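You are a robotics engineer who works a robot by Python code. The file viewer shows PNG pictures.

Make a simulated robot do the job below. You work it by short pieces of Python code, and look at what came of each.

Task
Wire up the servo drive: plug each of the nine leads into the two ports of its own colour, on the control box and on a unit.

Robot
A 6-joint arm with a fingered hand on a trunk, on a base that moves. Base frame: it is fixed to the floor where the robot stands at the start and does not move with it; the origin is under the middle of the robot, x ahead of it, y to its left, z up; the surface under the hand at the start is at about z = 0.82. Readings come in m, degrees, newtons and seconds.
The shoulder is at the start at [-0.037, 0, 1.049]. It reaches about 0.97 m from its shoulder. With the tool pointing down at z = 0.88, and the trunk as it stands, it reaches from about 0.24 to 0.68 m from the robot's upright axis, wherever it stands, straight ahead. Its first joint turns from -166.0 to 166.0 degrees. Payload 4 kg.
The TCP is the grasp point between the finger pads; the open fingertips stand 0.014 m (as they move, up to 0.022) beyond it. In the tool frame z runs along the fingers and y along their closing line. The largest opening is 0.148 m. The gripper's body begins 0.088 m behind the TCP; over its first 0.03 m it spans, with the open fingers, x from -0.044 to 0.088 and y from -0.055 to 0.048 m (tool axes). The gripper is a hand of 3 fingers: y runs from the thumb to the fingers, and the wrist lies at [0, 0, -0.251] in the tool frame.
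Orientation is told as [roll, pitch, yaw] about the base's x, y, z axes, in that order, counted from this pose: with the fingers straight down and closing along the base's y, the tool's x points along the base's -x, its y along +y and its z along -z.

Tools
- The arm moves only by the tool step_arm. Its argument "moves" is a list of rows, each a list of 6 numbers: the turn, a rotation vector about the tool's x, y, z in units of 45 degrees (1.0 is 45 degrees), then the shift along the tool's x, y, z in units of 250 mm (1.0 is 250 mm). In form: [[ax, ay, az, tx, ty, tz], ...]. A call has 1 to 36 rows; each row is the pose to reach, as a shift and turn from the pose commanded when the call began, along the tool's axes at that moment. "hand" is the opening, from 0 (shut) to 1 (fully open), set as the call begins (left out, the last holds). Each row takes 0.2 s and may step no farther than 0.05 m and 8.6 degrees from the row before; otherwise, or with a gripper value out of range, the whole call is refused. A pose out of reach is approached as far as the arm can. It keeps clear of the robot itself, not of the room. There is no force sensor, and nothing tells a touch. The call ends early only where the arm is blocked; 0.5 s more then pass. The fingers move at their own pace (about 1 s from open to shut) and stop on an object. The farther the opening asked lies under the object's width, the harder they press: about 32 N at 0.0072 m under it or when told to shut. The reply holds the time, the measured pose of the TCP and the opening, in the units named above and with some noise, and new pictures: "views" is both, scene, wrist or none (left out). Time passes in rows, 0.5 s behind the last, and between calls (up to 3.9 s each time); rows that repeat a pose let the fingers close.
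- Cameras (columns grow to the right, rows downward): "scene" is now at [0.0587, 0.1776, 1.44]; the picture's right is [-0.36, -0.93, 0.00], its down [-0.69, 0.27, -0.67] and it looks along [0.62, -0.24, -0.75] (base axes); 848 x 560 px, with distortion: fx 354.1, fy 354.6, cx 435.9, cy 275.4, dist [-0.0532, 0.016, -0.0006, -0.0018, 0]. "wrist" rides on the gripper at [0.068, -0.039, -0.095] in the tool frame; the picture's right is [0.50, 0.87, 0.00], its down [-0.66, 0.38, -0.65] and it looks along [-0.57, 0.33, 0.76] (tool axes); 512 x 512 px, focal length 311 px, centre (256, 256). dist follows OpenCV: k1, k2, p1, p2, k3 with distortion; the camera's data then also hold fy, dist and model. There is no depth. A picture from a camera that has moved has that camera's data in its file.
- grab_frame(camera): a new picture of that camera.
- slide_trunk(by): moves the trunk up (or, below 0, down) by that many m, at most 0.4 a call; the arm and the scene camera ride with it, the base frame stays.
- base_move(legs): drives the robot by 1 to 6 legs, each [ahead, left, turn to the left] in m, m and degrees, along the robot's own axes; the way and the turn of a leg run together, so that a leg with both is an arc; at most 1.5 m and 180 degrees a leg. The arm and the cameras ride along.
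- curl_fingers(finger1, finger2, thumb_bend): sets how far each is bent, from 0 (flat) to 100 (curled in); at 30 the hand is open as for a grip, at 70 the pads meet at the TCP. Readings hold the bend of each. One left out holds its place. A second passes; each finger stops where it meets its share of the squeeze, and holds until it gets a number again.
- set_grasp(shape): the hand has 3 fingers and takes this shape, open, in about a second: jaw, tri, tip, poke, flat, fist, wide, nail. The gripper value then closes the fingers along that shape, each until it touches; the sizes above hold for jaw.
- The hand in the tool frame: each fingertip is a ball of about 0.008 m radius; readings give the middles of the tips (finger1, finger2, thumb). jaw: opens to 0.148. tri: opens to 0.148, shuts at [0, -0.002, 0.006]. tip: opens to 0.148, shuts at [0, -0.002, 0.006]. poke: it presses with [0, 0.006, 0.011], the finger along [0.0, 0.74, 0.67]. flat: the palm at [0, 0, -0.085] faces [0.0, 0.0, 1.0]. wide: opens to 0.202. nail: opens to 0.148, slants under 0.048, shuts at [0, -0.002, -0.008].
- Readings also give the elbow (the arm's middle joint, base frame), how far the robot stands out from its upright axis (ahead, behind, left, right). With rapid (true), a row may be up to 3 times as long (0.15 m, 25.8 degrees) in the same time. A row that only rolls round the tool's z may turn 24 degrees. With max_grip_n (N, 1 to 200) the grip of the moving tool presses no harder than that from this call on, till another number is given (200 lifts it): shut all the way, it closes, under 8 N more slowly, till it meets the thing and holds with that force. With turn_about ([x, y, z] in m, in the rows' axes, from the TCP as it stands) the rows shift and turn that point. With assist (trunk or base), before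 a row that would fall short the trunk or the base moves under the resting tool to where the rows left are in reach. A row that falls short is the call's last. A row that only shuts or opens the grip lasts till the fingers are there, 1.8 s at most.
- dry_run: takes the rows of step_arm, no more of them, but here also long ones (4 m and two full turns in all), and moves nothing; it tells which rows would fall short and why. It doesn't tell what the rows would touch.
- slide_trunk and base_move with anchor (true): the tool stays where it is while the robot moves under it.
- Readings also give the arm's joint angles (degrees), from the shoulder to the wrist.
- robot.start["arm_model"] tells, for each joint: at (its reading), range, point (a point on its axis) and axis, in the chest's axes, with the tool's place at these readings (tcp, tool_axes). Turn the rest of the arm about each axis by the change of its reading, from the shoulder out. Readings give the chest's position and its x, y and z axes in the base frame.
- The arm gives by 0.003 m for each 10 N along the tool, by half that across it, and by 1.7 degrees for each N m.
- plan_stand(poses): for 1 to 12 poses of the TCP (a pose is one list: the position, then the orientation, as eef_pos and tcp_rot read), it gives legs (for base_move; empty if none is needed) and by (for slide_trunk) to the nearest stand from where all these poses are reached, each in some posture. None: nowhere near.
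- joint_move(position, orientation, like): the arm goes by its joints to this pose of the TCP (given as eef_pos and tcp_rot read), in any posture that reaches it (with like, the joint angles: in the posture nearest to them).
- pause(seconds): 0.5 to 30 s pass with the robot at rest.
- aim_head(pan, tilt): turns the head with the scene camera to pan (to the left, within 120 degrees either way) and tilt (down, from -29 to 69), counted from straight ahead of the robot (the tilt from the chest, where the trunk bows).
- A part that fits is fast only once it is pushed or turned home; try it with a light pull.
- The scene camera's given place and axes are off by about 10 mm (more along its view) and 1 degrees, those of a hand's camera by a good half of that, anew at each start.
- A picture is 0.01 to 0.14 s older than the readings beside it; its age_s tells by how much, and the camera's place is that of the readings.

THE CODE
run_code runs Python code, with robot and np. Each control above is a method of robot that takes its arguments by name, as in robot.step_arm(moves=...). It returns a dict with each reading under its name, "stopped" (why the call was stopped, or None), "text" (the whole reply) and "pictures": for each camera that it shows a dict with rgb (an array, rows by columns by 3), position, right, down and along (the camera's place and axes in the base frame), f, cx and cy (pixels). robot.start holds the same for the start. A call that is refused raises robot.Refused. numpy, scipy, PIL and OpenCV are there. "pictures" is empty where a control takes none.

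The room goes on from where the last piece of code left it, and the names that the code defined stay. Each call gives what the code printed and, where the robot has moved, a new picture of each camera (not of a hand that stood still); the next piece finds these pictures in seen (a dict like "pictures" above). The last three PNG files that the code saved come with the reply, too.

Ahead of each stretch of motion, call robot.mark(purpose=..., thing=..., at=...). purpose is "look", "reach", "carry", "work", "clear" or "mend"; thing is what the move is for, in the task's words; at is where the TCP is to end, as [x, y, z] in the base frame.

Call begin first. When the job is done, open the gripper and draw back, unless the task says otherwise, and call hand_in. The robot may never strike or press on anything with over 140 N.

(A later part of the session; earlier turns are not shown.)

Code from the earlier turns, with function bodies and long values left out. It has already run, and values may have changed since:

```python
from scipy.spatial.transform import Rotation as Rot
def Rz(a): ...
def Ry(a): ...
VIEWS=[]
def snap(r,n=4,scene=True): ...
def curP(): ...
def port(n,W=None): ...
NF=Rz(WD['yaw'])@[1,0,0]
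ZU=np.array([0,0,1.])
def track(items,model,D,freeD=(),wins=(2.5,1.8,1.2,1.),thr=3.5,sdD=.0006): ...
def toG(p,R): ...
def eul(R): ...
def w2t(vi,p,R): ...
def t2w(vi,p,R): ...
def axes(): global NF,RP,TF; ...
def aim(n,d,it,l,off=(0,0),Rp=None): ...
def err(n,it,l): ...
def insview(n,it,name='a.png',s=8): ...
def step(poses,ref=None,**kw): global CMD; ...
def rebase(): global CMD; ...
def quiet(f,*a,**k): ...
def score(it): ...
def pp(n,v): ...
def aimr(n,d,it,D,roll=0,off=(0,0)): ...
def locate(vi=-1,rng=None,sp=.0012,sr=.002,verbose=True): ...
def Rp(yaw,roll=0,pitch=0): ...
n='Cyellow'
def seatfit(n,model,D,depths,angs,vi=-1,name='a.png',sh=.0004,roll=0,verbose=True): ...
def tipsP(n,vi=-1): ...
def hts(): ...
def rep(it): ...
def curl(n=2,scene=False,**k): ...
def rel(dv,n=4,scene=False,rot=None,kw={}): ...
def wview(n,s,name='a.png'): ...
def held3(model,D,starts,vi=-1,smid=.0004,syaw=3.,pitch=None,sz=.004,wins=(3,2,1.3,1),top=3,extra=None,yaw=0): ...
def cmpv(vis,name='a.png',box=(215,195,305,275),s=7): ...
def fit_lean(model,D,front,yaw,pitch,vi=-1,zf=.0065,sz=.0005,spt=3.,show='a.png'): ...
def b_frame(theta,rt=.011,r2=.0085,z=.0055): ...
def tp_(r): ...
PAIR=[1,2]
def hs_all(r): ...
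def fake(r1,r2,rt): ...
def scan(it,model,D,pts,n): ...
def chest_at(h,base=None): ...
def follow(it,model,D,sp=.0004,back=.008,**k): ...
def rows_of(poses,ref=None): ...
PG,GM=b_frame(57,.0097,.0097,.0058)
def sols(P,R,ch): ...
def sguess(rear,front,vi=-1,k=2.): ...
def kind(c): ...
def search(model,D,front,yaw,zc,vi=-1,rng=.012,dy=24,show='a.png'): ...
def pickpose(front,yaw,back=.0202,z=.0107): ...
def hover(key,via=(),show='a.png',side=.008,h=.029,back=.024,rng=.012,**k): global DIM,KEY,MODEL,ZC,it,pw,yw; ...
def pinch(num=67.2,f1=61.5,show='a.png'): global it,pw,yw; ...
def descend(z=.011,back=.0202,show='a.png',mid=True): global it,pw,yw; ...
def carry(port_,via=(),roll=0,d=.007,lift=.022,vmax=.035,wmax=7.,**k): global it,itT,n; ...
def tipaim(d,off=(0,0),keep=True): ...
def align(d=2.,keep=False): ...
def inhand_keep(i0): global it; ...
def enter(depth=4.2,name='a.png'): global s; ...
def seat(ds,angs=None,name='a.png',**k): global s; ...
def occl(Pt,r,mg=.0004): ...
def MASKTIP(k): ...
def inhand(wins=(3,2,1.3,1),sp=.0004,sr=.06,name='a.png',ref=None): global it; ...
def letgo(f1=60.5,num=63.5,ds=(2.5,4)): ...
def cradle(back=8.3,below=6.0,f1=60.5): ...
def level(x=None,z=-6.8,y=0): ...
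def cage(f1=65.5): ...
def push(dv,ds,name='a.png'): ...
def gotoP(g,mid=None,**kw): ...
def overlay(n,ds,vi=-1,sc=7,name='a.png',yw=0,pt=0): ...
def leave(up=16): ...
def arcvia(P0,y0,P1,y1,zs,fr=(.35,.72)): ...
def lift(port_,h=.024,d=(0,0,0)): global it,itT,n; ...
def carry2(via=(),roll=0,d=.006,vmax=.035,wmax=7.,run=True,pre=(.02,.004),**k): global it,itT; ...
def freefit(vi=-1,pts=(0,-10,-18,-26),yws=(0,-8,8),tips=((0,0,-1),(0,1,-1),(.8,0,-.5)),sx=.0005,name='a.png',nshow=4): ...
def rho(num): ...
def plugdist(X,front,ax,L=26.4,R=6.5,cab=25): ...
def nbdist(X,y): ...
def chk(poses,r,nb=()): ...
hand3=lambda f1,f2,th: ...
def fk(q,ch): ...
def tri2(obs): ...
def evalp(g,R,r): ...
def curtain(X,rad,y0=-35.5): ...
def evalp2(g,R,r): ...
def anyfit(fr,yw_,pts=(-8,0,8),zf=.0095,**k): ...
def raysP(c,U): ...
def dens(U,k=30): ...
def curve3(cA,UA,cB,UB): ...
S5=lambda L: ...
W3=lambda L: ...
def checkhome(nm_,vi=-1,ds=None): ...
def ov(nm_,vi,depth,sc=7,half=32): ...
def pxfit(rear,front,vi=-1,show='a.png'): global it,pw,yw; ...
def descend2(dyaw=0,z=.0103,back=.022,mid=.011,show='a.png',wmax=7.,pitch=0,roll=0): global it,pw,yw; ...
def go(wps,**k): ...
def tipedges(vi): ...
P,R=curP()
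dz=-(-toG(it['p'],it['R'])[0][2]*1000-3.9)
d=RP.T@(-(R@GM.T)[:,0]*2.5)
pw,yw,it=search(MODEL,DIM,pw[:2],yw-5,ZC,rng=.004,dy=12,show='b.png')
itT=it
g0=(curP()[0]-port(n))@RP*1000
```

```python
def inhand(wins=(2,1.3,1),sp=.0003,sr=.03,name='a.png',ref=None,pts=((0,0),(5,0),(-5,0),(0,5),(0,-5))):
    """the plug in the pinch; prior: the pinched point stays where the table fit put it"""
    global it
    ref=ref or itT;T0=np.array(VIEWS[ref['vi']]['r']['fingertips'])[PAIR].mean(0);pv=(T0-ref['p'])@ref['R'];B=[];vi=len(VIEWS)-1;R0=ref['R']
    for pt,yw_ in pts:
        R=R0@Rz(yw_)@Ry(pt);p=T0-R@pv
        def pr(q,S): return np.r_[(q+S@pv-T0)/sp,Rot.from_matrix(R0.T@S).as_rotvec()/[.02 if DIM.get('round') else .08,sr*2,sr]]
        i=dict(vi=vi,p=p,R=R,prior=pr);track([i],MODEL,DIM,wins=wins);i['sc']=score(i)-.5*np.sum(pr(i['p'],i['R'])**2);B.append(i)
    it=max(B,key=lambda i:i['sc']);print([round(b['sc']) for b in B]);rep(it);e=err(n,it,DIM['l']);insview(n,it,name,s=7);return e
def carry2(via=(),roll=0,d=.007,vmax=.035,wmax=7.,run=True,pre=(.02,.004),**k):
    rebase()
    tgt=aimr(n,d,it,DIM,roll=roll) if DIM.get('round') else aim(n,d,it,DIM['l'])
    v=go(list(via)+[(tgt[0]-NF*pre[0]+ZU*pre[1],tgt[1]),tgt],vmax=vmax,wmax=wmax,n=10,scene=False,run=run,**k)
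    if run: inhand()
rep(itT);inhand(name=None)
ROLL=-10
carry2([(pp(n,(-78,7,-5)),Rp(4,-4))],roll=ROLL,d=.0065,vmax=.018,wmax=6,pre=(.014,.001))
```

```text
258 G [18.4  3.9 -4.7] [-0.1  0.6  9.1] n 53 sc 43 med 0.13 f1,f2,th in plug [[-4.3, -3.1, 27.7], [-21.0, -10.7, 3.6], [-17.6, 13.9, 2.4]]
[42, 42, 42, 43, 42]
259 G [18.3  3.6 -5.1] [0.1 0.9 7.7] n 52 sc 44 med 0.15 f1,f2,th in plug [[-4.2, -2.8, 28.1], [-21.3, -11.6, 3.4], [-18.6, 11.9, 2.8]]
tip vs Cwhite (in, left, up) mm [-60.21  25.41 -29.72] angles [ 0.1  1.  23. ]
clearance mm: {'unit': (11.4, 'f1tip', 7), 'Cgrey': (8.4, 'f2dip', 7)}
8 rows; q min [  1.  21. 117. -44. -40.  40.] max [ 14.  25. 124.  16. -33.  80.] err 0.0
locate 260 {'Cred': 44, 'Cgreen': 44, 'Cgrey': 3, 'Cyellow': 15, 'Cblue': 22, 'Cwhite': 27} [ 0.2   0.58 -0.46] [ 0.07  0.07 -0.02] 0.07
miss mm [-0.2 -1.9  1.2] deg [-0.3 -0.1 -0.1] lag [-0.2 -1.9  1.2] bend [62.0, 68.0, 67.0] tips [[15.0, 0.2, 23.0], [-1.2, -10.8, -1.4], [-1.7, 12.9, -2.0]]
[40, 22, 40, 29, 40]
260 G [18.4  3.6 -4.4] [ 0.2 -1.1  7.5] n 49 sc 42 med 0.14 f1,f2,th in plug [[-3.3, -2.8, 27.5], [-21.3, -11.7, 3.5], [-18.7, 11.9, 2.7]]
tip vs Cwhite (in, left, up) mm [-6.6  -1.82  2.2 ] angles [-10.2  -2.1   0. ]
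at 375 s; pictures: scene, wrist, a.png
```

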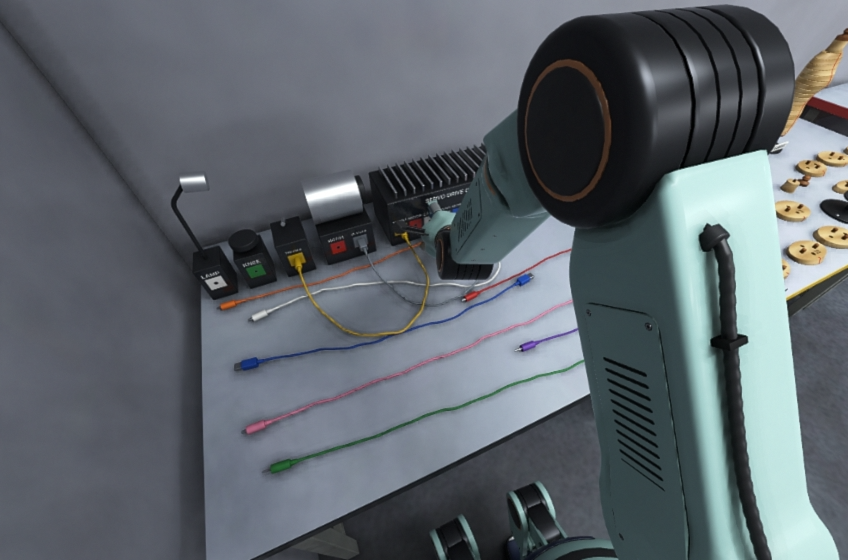

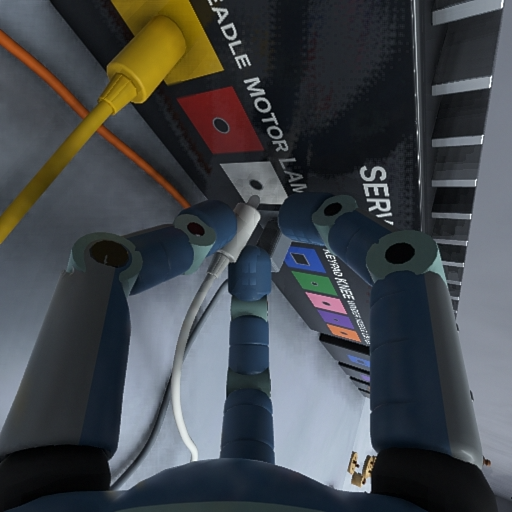

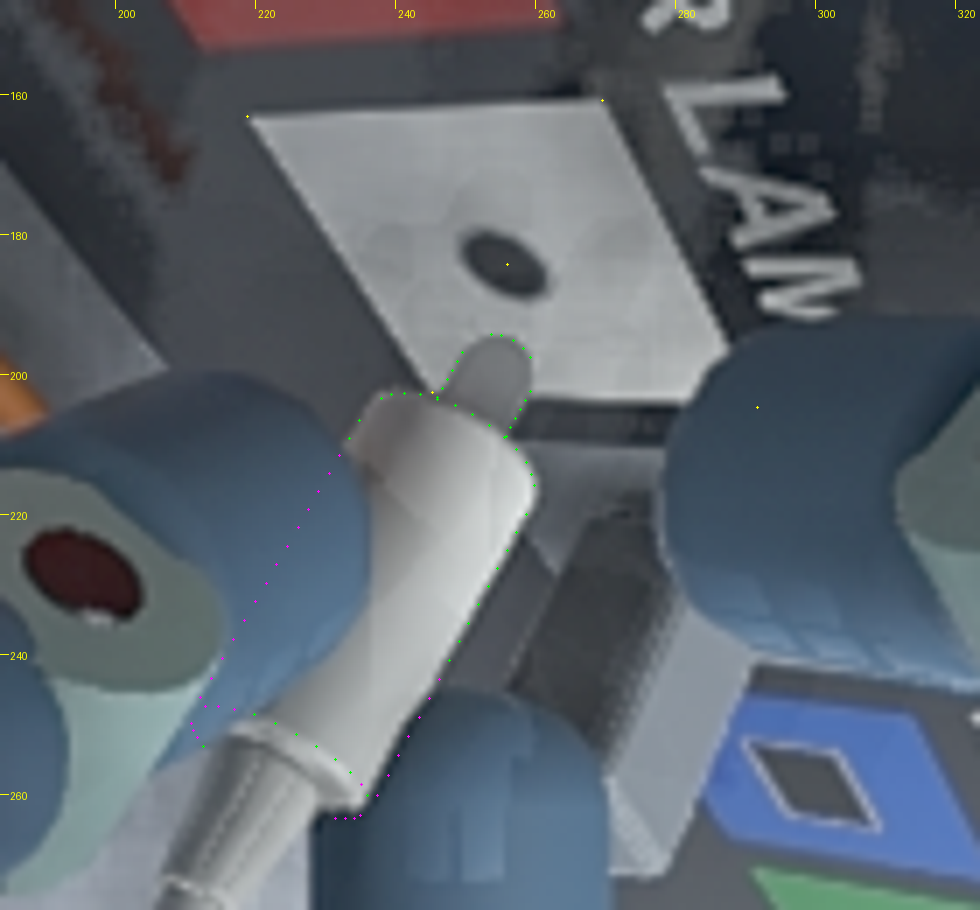

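```python
def align(d=2.,keep=True,off=(0,0)):
    rebase();g=tipaim(d,off=off,keep=keep);P,R=curP()
    robot.mark(purpose='work',thing=KEY[:-1]+' lead plug',at=[float(x) for x in g[0]+NF*(d/1000+DIM['l'])])
    m=g[0]-NF*max(0,(g[0]-P)@NF)*.4
    r=step([(m,g[1]),g]);snap(r,10,False);locate();print('miss',(RP.T@(curP()[0]-g[0])*1000).round(1));return inhand(pts=((0,0),(2,0),(-2,0)))
align(1.5)
```

```text
locate 261 {'Cred': 44, 'Cgreen': 44, 'Cgrey': 1, 'Cyellow': 15, 'Cblue': 27, 'Cwhite': 22} [0.51 0.2  0.73] [ 0.1   0.11 -0.05] 0.07
miss [ 0.2 -0.4 -1.1]
[35, 35, 35]
261 G [18.4  3.6 -4.4] [ 0.2 -1.1  7.7] n 44 sc 36 med 0.2 f1,f2,th in plug [[-3.3, -2.9, 27.5], [-21.3, -11.7, 3.5], [-18.7, 11.9, 2.7]]
tip vs Cwhite (in, left, up) mm [-1.32 -0.3  -1.1 ] angles [-10.2  -2.1   0.2]
at 375 s; pictures: scene, wrist, a.png
```

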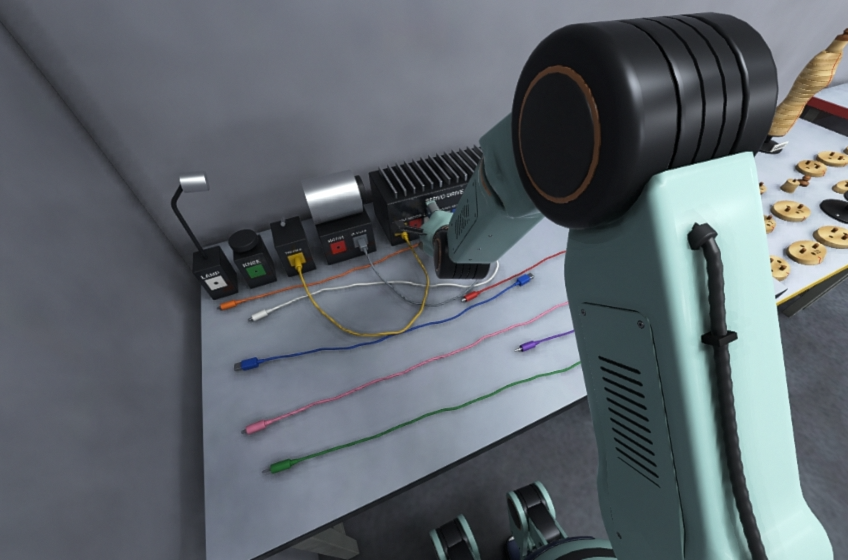

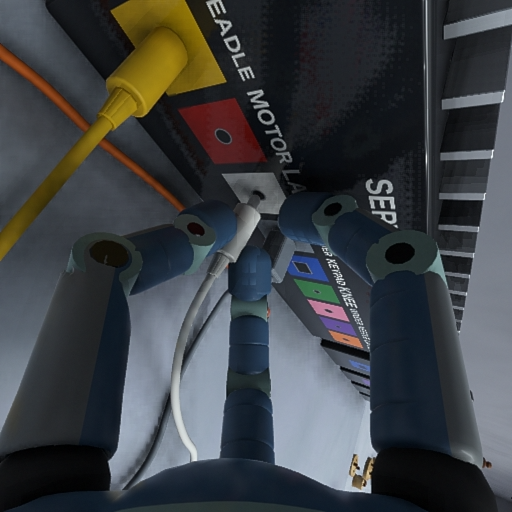

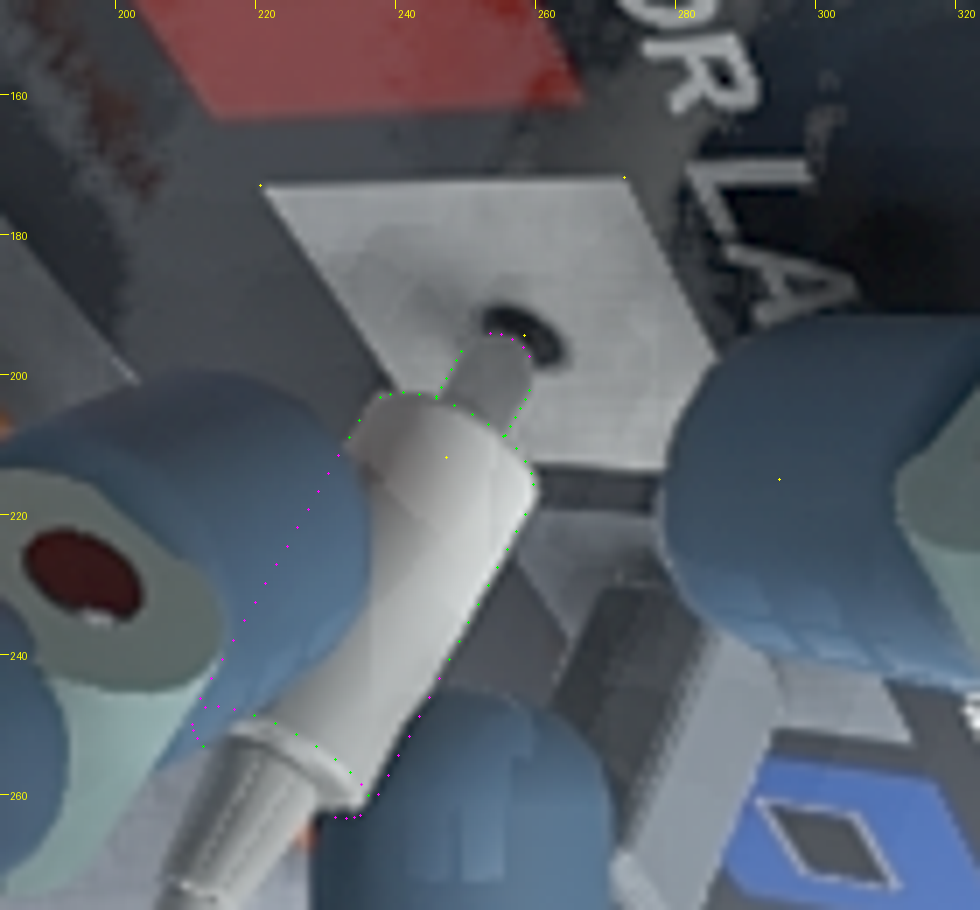

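```python
def peck(depth=1.7):
    e=quiet(err,n,it,DIM['l']);rebase();d=np.array([depth,0,0])-e
    rel([(min(d[0],max(0,-e[0]-1.)),d[1],d[2]),(d[0]*.65,d[1],d[2]),tuple(d)],n=10)
    v0=it['vi'];inhand(pts=((0,0),(3,0),(-3,0)),name='b.png');cmpv([v0,len(VIEWS)-1],box=(215,175,285,245),s=10)
peck()
```

```text
locate 262 {'Cred': 44, 'Cgreen': 44, 'Cgrey': 7, 'Cyellow': 20, 'Cblue': 28, 'Cwhite': 23} [ 0.21  1.87 -0.22] [ 0.13  0.07 -0.06] 0.06
moved [3.04 1.46 1.13] asked [3.02 0.3  1.1 ] lag [0.  1.2 0. ] tips [[15.0, 0.2, 23.0], [-0.5, -9.7, -2.1], [-1.7, 12.9, -2.0]]
[20, 21, 20]
262 G [17.7  3.4 -5.9] [-0.2  3.6  8.6] n 33 sc 23 med 0.3 f1,f2,th in plug [[-5.0, -2.8, 28.6], [-20.2, -10.2, 2.5], [-18.0, 12.3, 2.8]]
tip vs Cwhite (in, left, up) mm [ 1.02  0.76 -2.12] angles [-10.6   2.7   0.3]
at 376 s; pictures: scene, wrist, b.png, a.png
```

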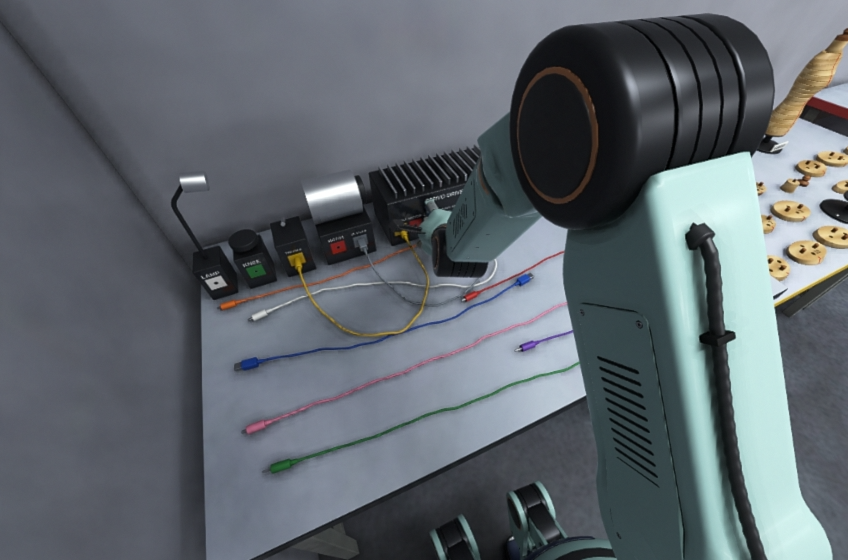

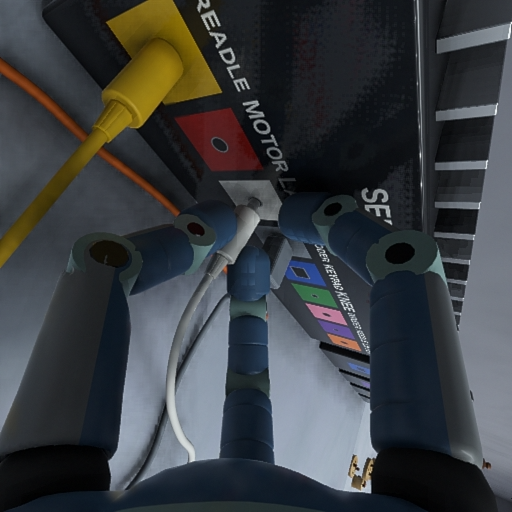

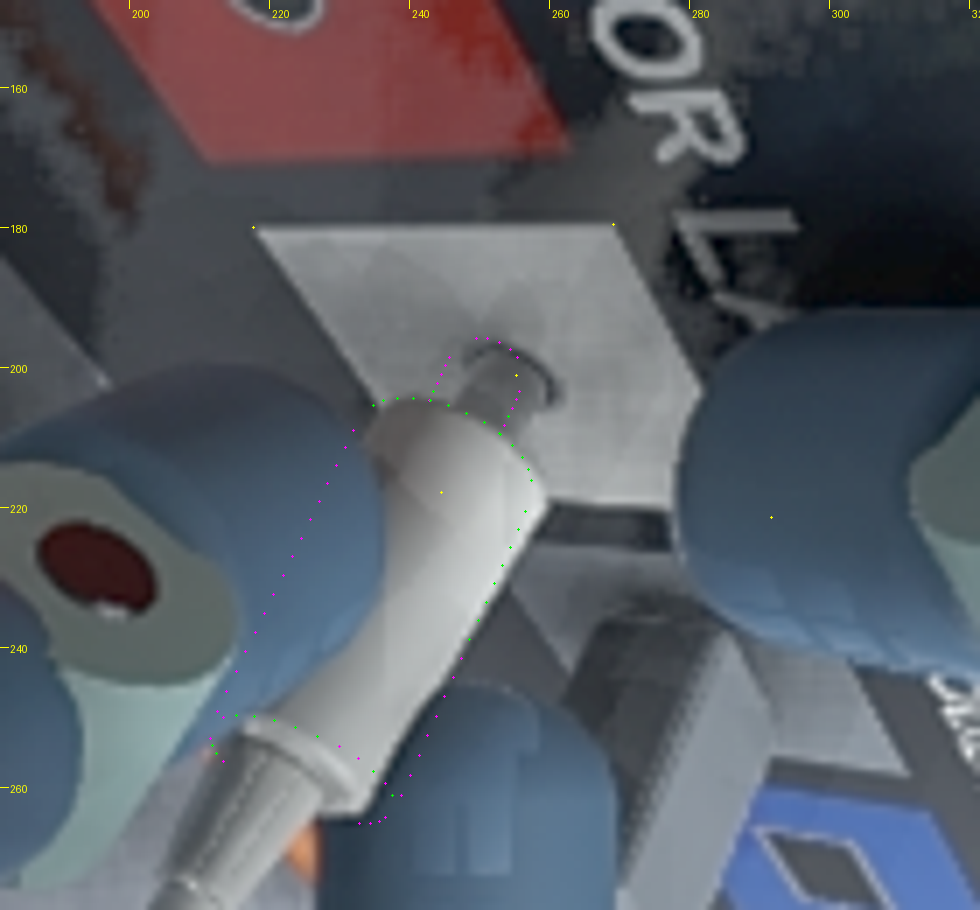

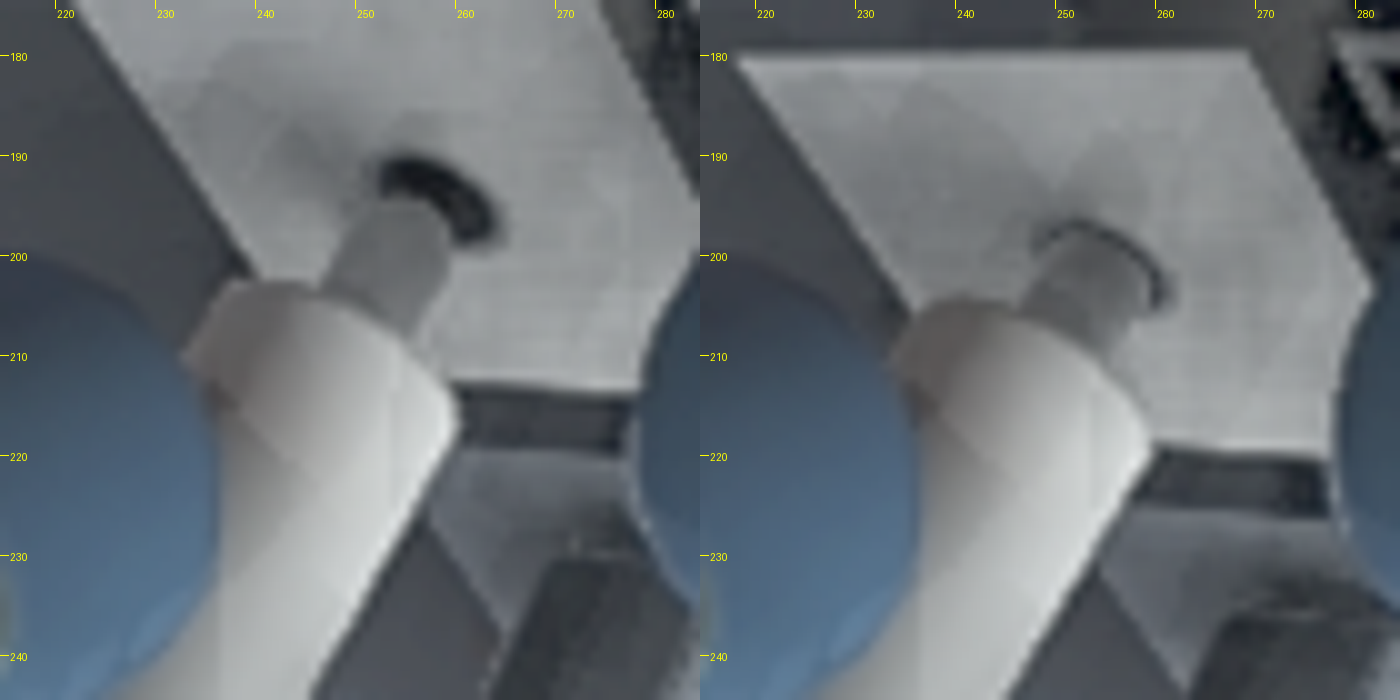

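```python
s=seatfit(n,MODEL,DIM,[.5,1.5],[(0,-2),(-3,-2),(-3,-5),(0,2)],sh=.0003,name='a.png');rep(s)
s2=freefit(pts=(0,-4),yws=(-4,0),tips=((0.5,0,0),(1.5,0,0)),sx=.0007,name=None)
```

```text
score 30 med 0.23 depth 0.9 ang [-0.  -2.4 -2.7] rear [-34.2   1.7  -1.6] hole [ 0.1 -0.2]
score 29 med 0.21 depth 1.0 ang [ 0.  -2.3 -2.1] rear [-34.1   1.4  -1.6] hole [ 0.2 -0.2]
score 29 med 0.19 depth 1.1 ang [ 0.1 -2.5 -1.9] rear [-34.    1.3  -1.7] hole [ 0.1 -0.2]
tips [[-11.4, 3.2, 27.2], [-27.6, -9.0, 3.6], [-25.7, 13.2, -0.4]]
262 G [17.7  2.9 -4.7] [10.3 -0.8  4.7] n 41 sc 30 med 0.23 f1,f2,th in plug [[-2.5, 2.5, 27.8], [-19.1, -10.4, 4.8], [-18.4, 11.9, 0.9]]
sc 31 med 0.24 tip [ 1.5 -0.5 -0.9] ang [-0.1 -2.4 -1.5] rear [-33.6   0.4  -2.3]
sc 30 med 0.24 tip [ 1.5 -0.8 -1.1] ang [ 0.1 -2.4 -1.8] rear [-33.5   0.3  -2.5]
sc 30 med 0.21 tip [ 0.8  0.  -0.4] ang [-0.  -1.5 -2.5] rear [-34.3   1.6  -1.3]
sc 30 med 0.21 tip [ 0.8  0.  -0.4] ang [ 0.  -1.5 -2.5] rear [-34.3   1.6  -1.3]
262 G [18.3  2.4 -5.6] [10.2 -1.   5.9] n 38 sc 31 med 0.24 f1,f2,th in plug [[-3.0, 3.3, 28.6], [-19.9, -9.2, 5.6], [-18.8, 13.0, 1.7]]
tips [[-11.4, 3.2, 27.2], [-27.6, -9.0, 3.6], [-25.7, 13.2, -0.4]]
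at 376 s; pictures: a.png
```

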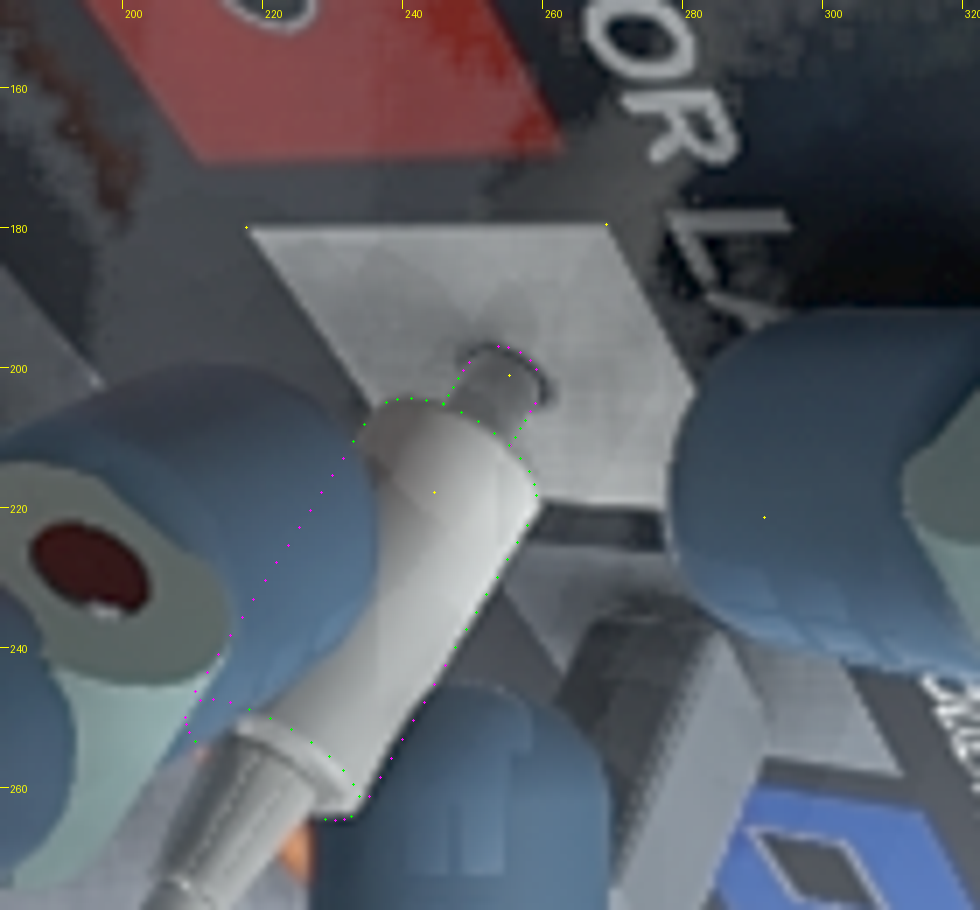

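```python
def nudge(d,ds=None,angs=((0,-2),(-3,-2),(2,-5),(0,2))):
    global s
    v0=len(VIEWS)-1;d=np.array(d,float);rel([tuple(d*[.3,1,1]),tuple(d)],n=10);d0=s['depth']
    s=seatfit(n,MODEL,DIM,ds or[d0,d0+d[0]],list(angs),sh=.0003,name='b.png');rep(s);cmpv([v0,len(VIEWS)-1],box=(205,180,285,275),s=9)
rebase();nudge((1.6,-1.1,.7))
```

```text
locate 263 {'Cred': 44, 'Cgreen': 44, 'Cgrey': 6, 'Cyellow': 18, 'Cblue': 28, 'Cwhite': 23} [ 1.34  0.62 -0.07] [ 0.14  0.05 -0.01] 0.07
moved [ 0.94 -1.67  0.72] asked [ 1.6 -1.1  0.7] lag [-0.7 -0.6  0. ] tips [[15.0, 0.2, 23.0], [-0.5, -9.7, -2.1], [-1.7, 12.9, -2.0]]
score 30 med 0.23 depth -0.3 ang [-0.5  4.9 -8.1] rear [-34.9   4.9   3.1] hole [-0.1  0.1]
score 28 med 0.23 depth 1.8 ang [-0.2 -1.6  1.9] rear [-33.3  -1.   -1.2] hole [ 0.1 -0.2]
score 28 med 0.22 depth 2.3 ang [-0.5 -6.7  7.3] rear [-32.3  -4.   -3.9] hole [ 0.2 -0. ]
tips [[-10.4, 1.6, 27.9], [-26.6, -10.7, 4.3], [-24.7, 11.5, 0.3]]
263 G [15.4  4.8 -3.6] [9.7 7.2 0.6] n 41 sc 30 med 0.23 f1,f2,th in plug [[-3.8, -0.1, 26.8], [-16.1, -14.2, 1.9], [-17.1, 8.1, -1.9]]
at 377 s; pictures: scene, wrist, b.png, a.png
```

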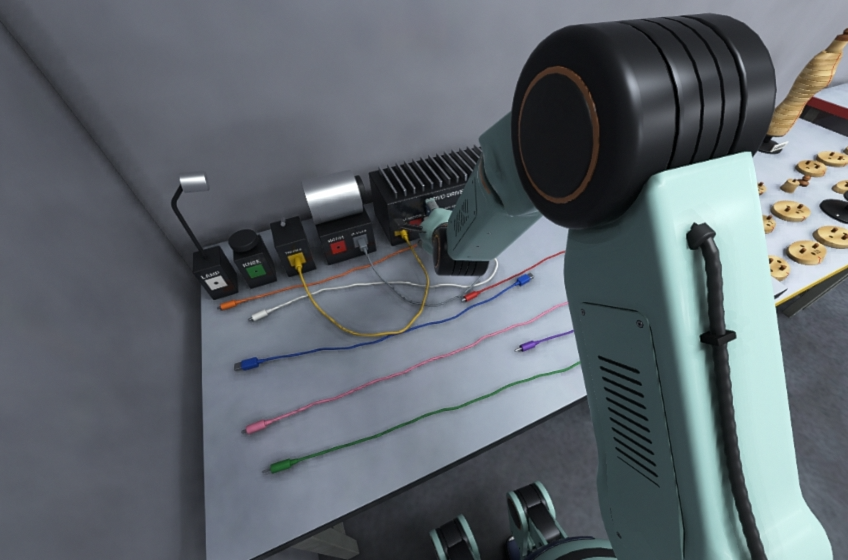

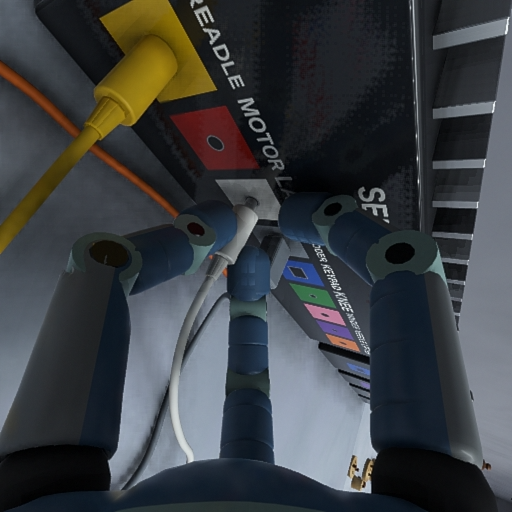

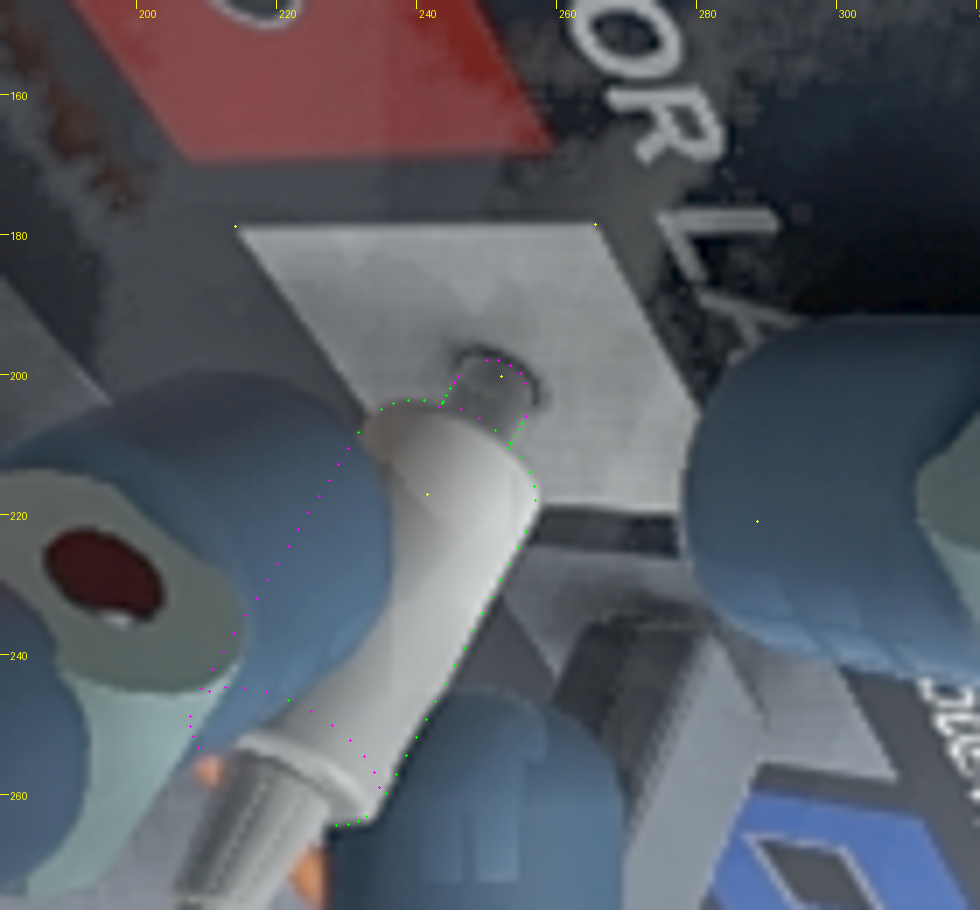

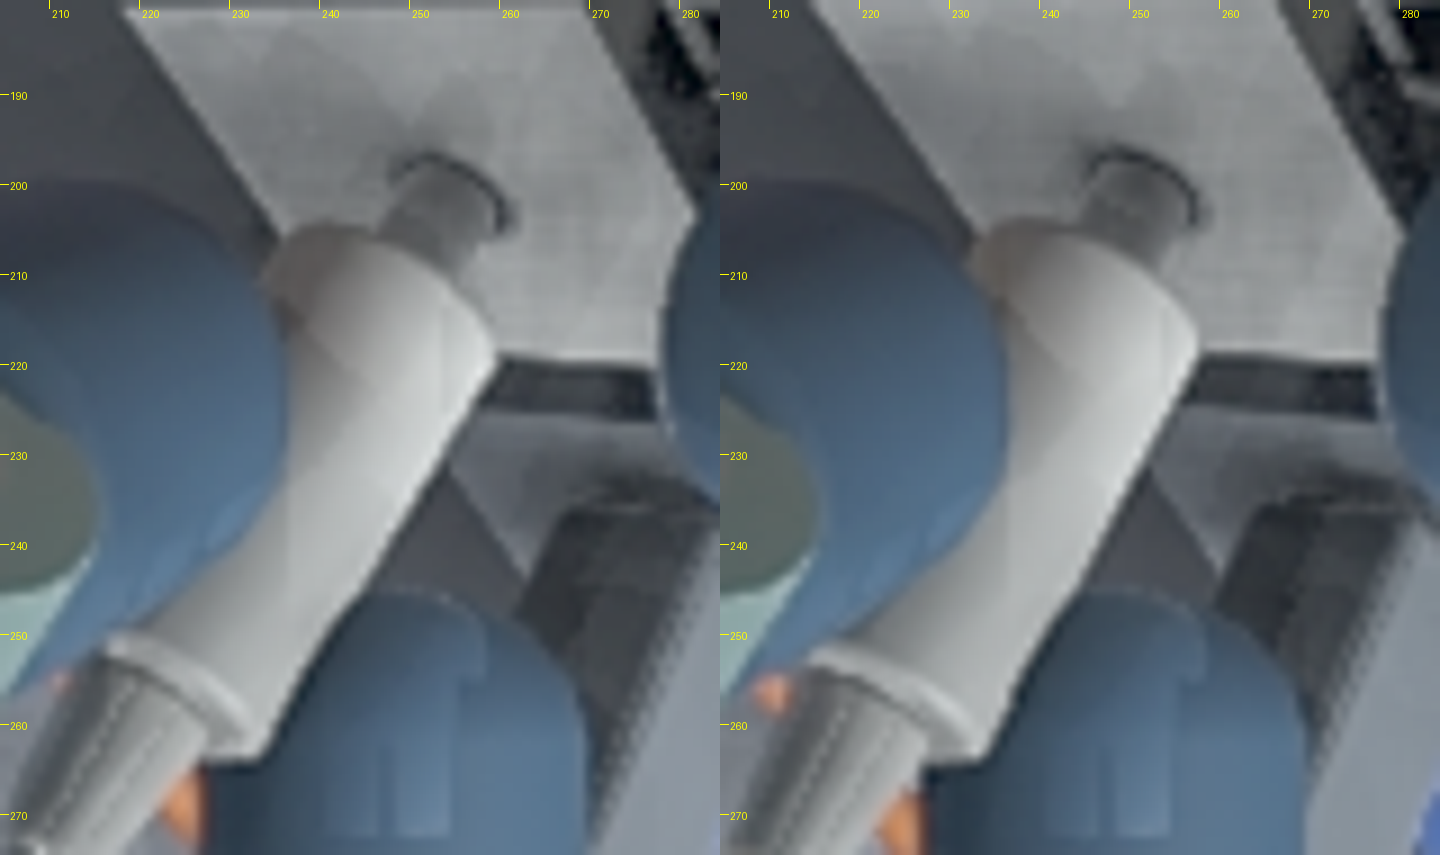

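```python
def seatp(ds,angs=((0,-2),(-3,-2),(2,-5),(0,2),(3,0)),name='b.png',sp=.0008,ref=None,vi=-1):
    """plug in the mouth and in the pinch: the axis must pass near the place that it had between the tips"""
    global s
    vi%=len(VIEWS);ref=ref or itT;T0=np.array(VIEWS[ref['vi']]['r']['fingertips'])[PAIR].mean(0);pv=(T0-ref['p'])@ref['R'];B=[];D=DIM
    def ex(p,R):
        pw_,Rw_=t2w(vi,p,R);t=((port(n)-pw_)@NF)/(Rw_[:,0]@NF);o=T0-p;o=o-R[:,0]*(o@R[:,0]);o0=ref['R'][:,1:]@pv[1:]
        return np.r_[((pw_+Rw_[:,0]*t-port(n))@RP)[1:]/.0003,(o-o0)@GM[1]/(sp*.6),(o-o0)@GM[2]/(sp*2)]
    for g_ in ds:
      for yw_,pt in angs:
        Q=RP@Rz(yw_)@Ry(pt);p,R=w2t(vi,port(n)-Q[:,0]*(D['l']-g_/1000),Q)
        i=dict(vi=vi,p=p,R=R,prior=lambda p,R,p0=p,R0_=R:np.r_[(p-p0)/.004,Rot.from_matrix(R0_.T@R).as_rotvec()/[.02,.2,.2],ex(p,R)])
        track([i],MODEL,D,wins=(3,2,1.3,1));i['sc']=score(i)-.5*np.sum(ex(i['p'],i['R'])**2);B.append(i)
    B.sort(key=lambda i:-i['sc'])
    for b in B[:3]:
        pw_,Rw_=t2w(vi,b['p'],b['R']);b['pw'],b['Rw']=pw_,Rw_;b['depth']=1000*((pw_+Rw_[:,0]*D['l']-port(n))@NF);b['rear']=(pw_-Rw_[:,0]*D['L']-port(n))@RP*1000
        print('score %.0f depth %.1f'%(b['sc'],b['depth']),'ang',eul(RP.T@Rw_),'rear',b['rear'].round(1),'pri',ex(b['p'],b['R']).round(1))
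    s=B[0];rep(s);print('tips',tipsP(n,vi).tolist())
    if name: insview(n,s,name,s=7)
def nudge(d,ds=None):
    v0=len(VIEWS)-1;d=np.array(d,float);rel([tuple(d*[.3,1,1]),tuple(d)],n=10);d0=s['depth']
    seatp(ds or[d0,d0+d[0]]);cmpv([v0,len(VIEWS)-1],box=(205,180,285,275),s=9)
seatp([1,2],name=None)
nudge((1.8,.7,.6))
```

```text
score 27 depth 1.8 ang [ 0.  -1.8  1.9] rear [-33.2  -1.1  -1.2] pri [ 0.1 -0.6 -0.4  0.6]
score 27 depth 1.8 ang [-0.2 -1.8  1.9] rear [-33.2  -1.1  -1.2] pri [ 0.1 -0.6 -0.4  0.6]
score 27 depth 1.8 ang [ 0.  -1.8  1.9] rear [-33.2  -1.1  -1.2] pri [ 0.1 -0.6 -0.4  0.6]
263 G [17.6  4.  -5.1] [10.4 -1.2  9.3] n 37 sc 28 med 0.2 f1,f2,th in plug [[-2.6, 1.8, 28.3], [-20.0, -9.8, 5.3], [-17.5, 12.3, 1.3]]
tips [[-10.4, 1.6, 27.9], [-26.6, -10.7, 4.3], [-24.7, 11.5, 0.3]]
locate 264 {'Cred': 44, 'Cgreen': 44, 'Cgrey': 11, 'Cyellow': 23, 'Cblue': 28, 'Cwhite': 22} [-0.29  0.59 -0.27] [ 0.03  0.07 -0.04] 0.06
moved [1.14 0.99 0.26] asked [1.8 0.7 0.6] lag [-1.3 -0.3 -0.3] tips [[15.0, 0.2, 23.0], [-0.5, -9.7, -2.1], [-1.7, 12.9, -2.0]]
score 26 depth 2.3 ang [ 0.1 -5.4  1.4] rear [-32.6  -0.7  -3. ] pri [0.2 0.4 0.4 1.6]
score 25 depth 2.1 ang [ 0.  -1.5 -0.5] rear [-33.    0.3  -1.2] pri [ 0.2 -0.9 -0.6  0.7]
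score 25 depth 2.0 ang [ 0.  -1.5 -0.6] rear [-33.1   0.4  -1.1] pri [ 0.2 -0.9 -0.6  0.7]
264 G [17.   3.1 -5.6] [10.4 -4.6  8.1] n 34 sc 27 med 0.24 f1,f2,th in plug [[-0.1, 2.7, 28.7], [-18.8, -9.1, 6.8], [-16.8, 13.0, 2.7]]
tips [[-9.2, 2.5, 28.1], [-25.5, -9.7, 4.6], [-23.6, 12.5, 0.6]]
at 378 s; pictures: scene, wrist, b.png, a.png
```

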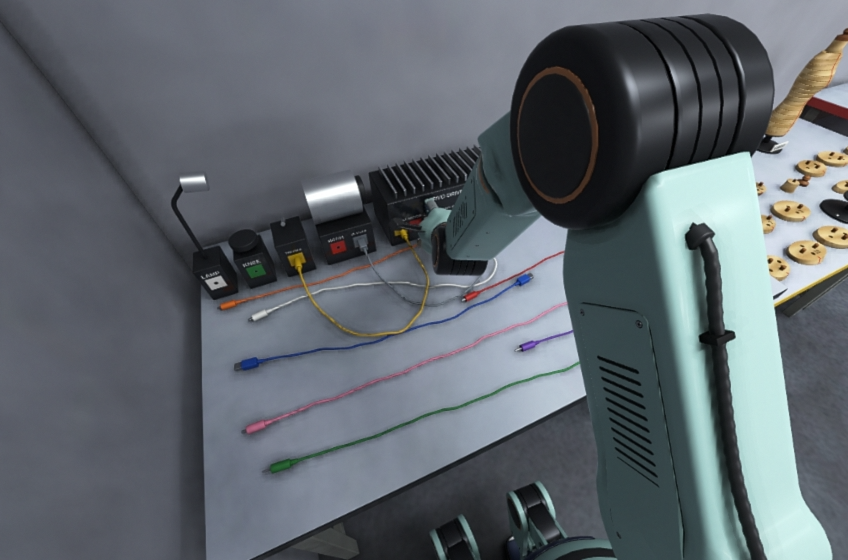

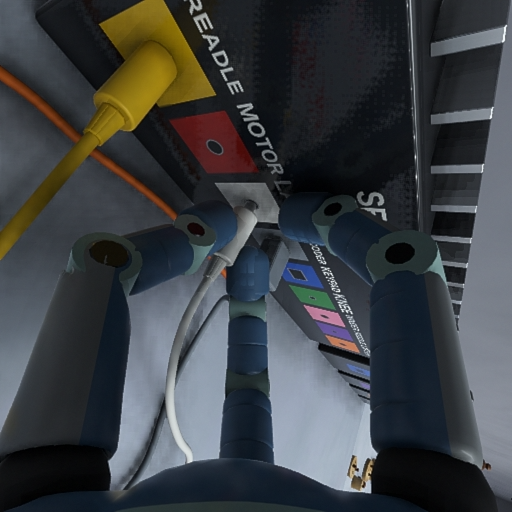

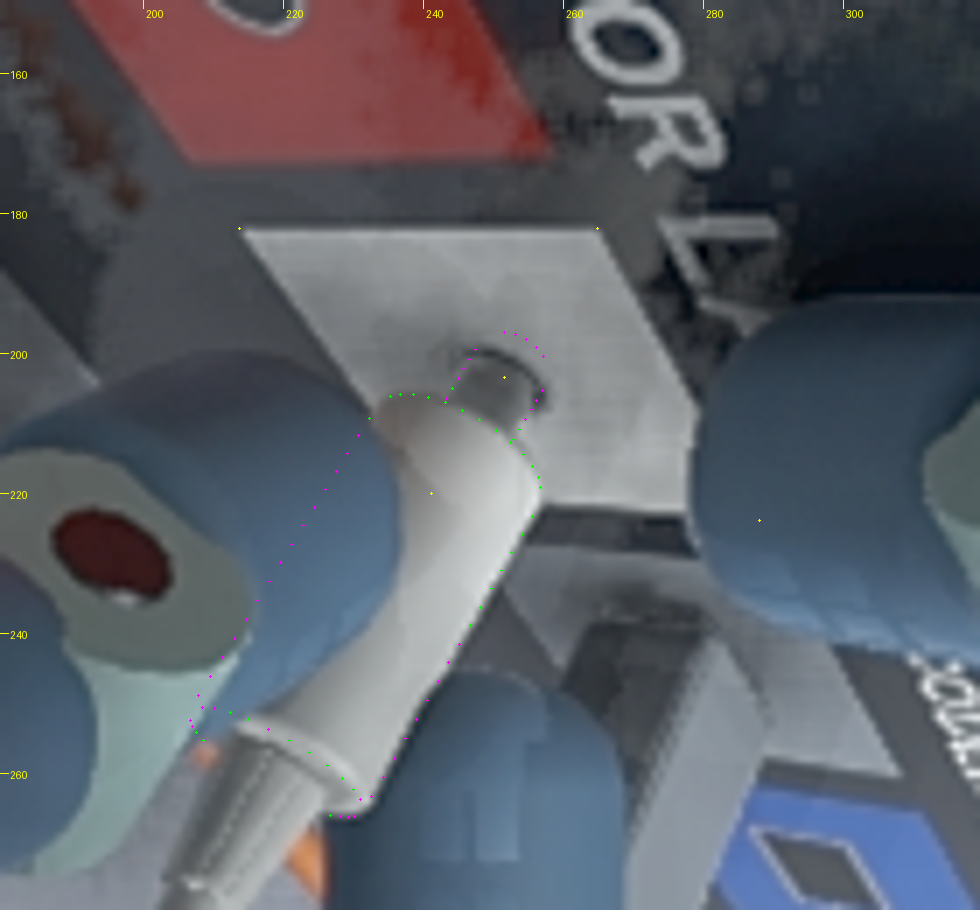

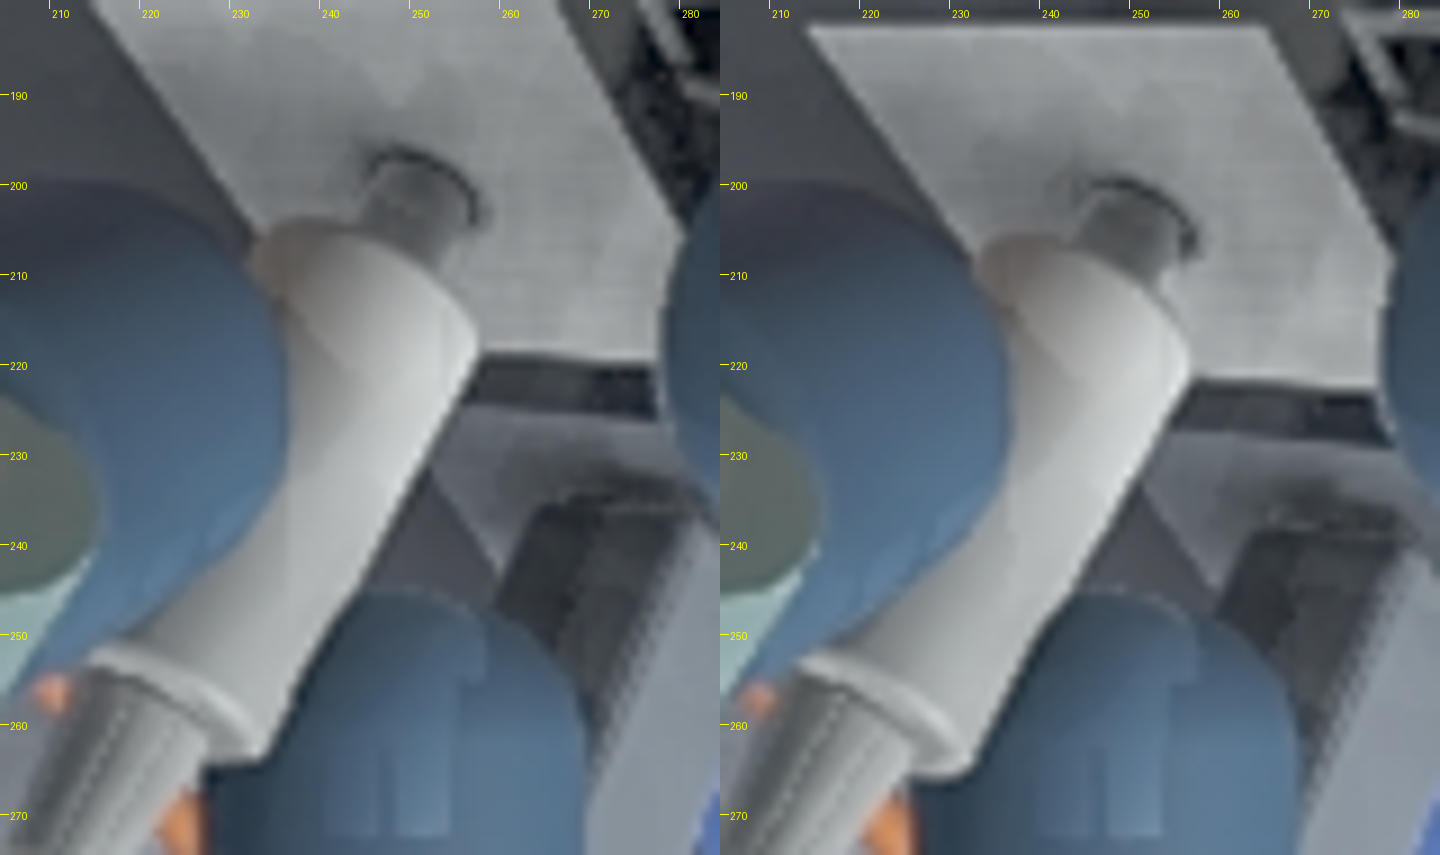

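```python
v0=len(VIEWS)-1
rel([(-.5,0,0),(-1.1,0,0)],n=2)
curl(finger1=65.5,finger2=68.1,thumb_bend=68.1,n=10)
seatp([1.5,2.5]);cmpv([v0,len(VIEWS)-1],box=(205,180,285,275),s=9)
```

```text
locate 265 {'Cred': 44, 'Cgreen': 44, 'Cgrey': 11, 'Cyellow': 21, 'Cblue': 28, 'Cwhite': 22} [-0.37  0.63 -0.23] [ 0.04  0.07 -0.04] 0.06
moved [-0.2  -0.03  0.08] asked [-1.1  0.   0. ] lag [-0.4 -0.3 -0.2] tips [[15.0, 0.2, 23.0], [-0.5, -9.7, -2.1], [-1.7, 12.9, -2.0]]
locate 266 {'Cred': 44, 'Cgreen': 44, 'Cgrey': 4, 'Cyellow': 24, 'Cblue': 28, 'Cwhite': 20} [ 1.05 -0.26  0.07] [0.06 0.05 0.03] 0.06
bend [65.0, 69.0, 69.0] tips [[12.3, 1.0, 17.9], [-0.1, -10.0, -0.6], [0.2, 8.1, -0.2]] lag [ 0.9 -0.7 -0.2]
score 9 depth 0.7 ang [ 0.1 -3.2  0.9] rear [-34.4  -0.6  -1.9] pri [-0.2  0.2 -0.2  1. ]
score 9 depth 1.6 ang [-0.  -2.1  0.8] rear [-33.4  -0.4  -1.3] pri [ 0.1 -0.2 -0.3  0.8]
score 8 depth 2.0 ang [0.  3.4 0.6] rear [-33.   -0.3   1.9] pri [ 0.3 -0.3  0.3 -0.6]
266 G [14.2  3.  -5.6] [10.4 -2.3  8. ] n 17 sc 10 med 0.2 f1,f2,th in plug [[-1.2, 2.6, 23.5], [-15.8, -9.7, 7.5], [-12.9, 7.9, 4.5]]
tips [[-10.7, 2.3, 23.1], [-24.1, -10.2, 6.2], [-21.3, 7.6, 3.4]]
at 379 s; pictures: scene, wrist, b.png, a.png
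```

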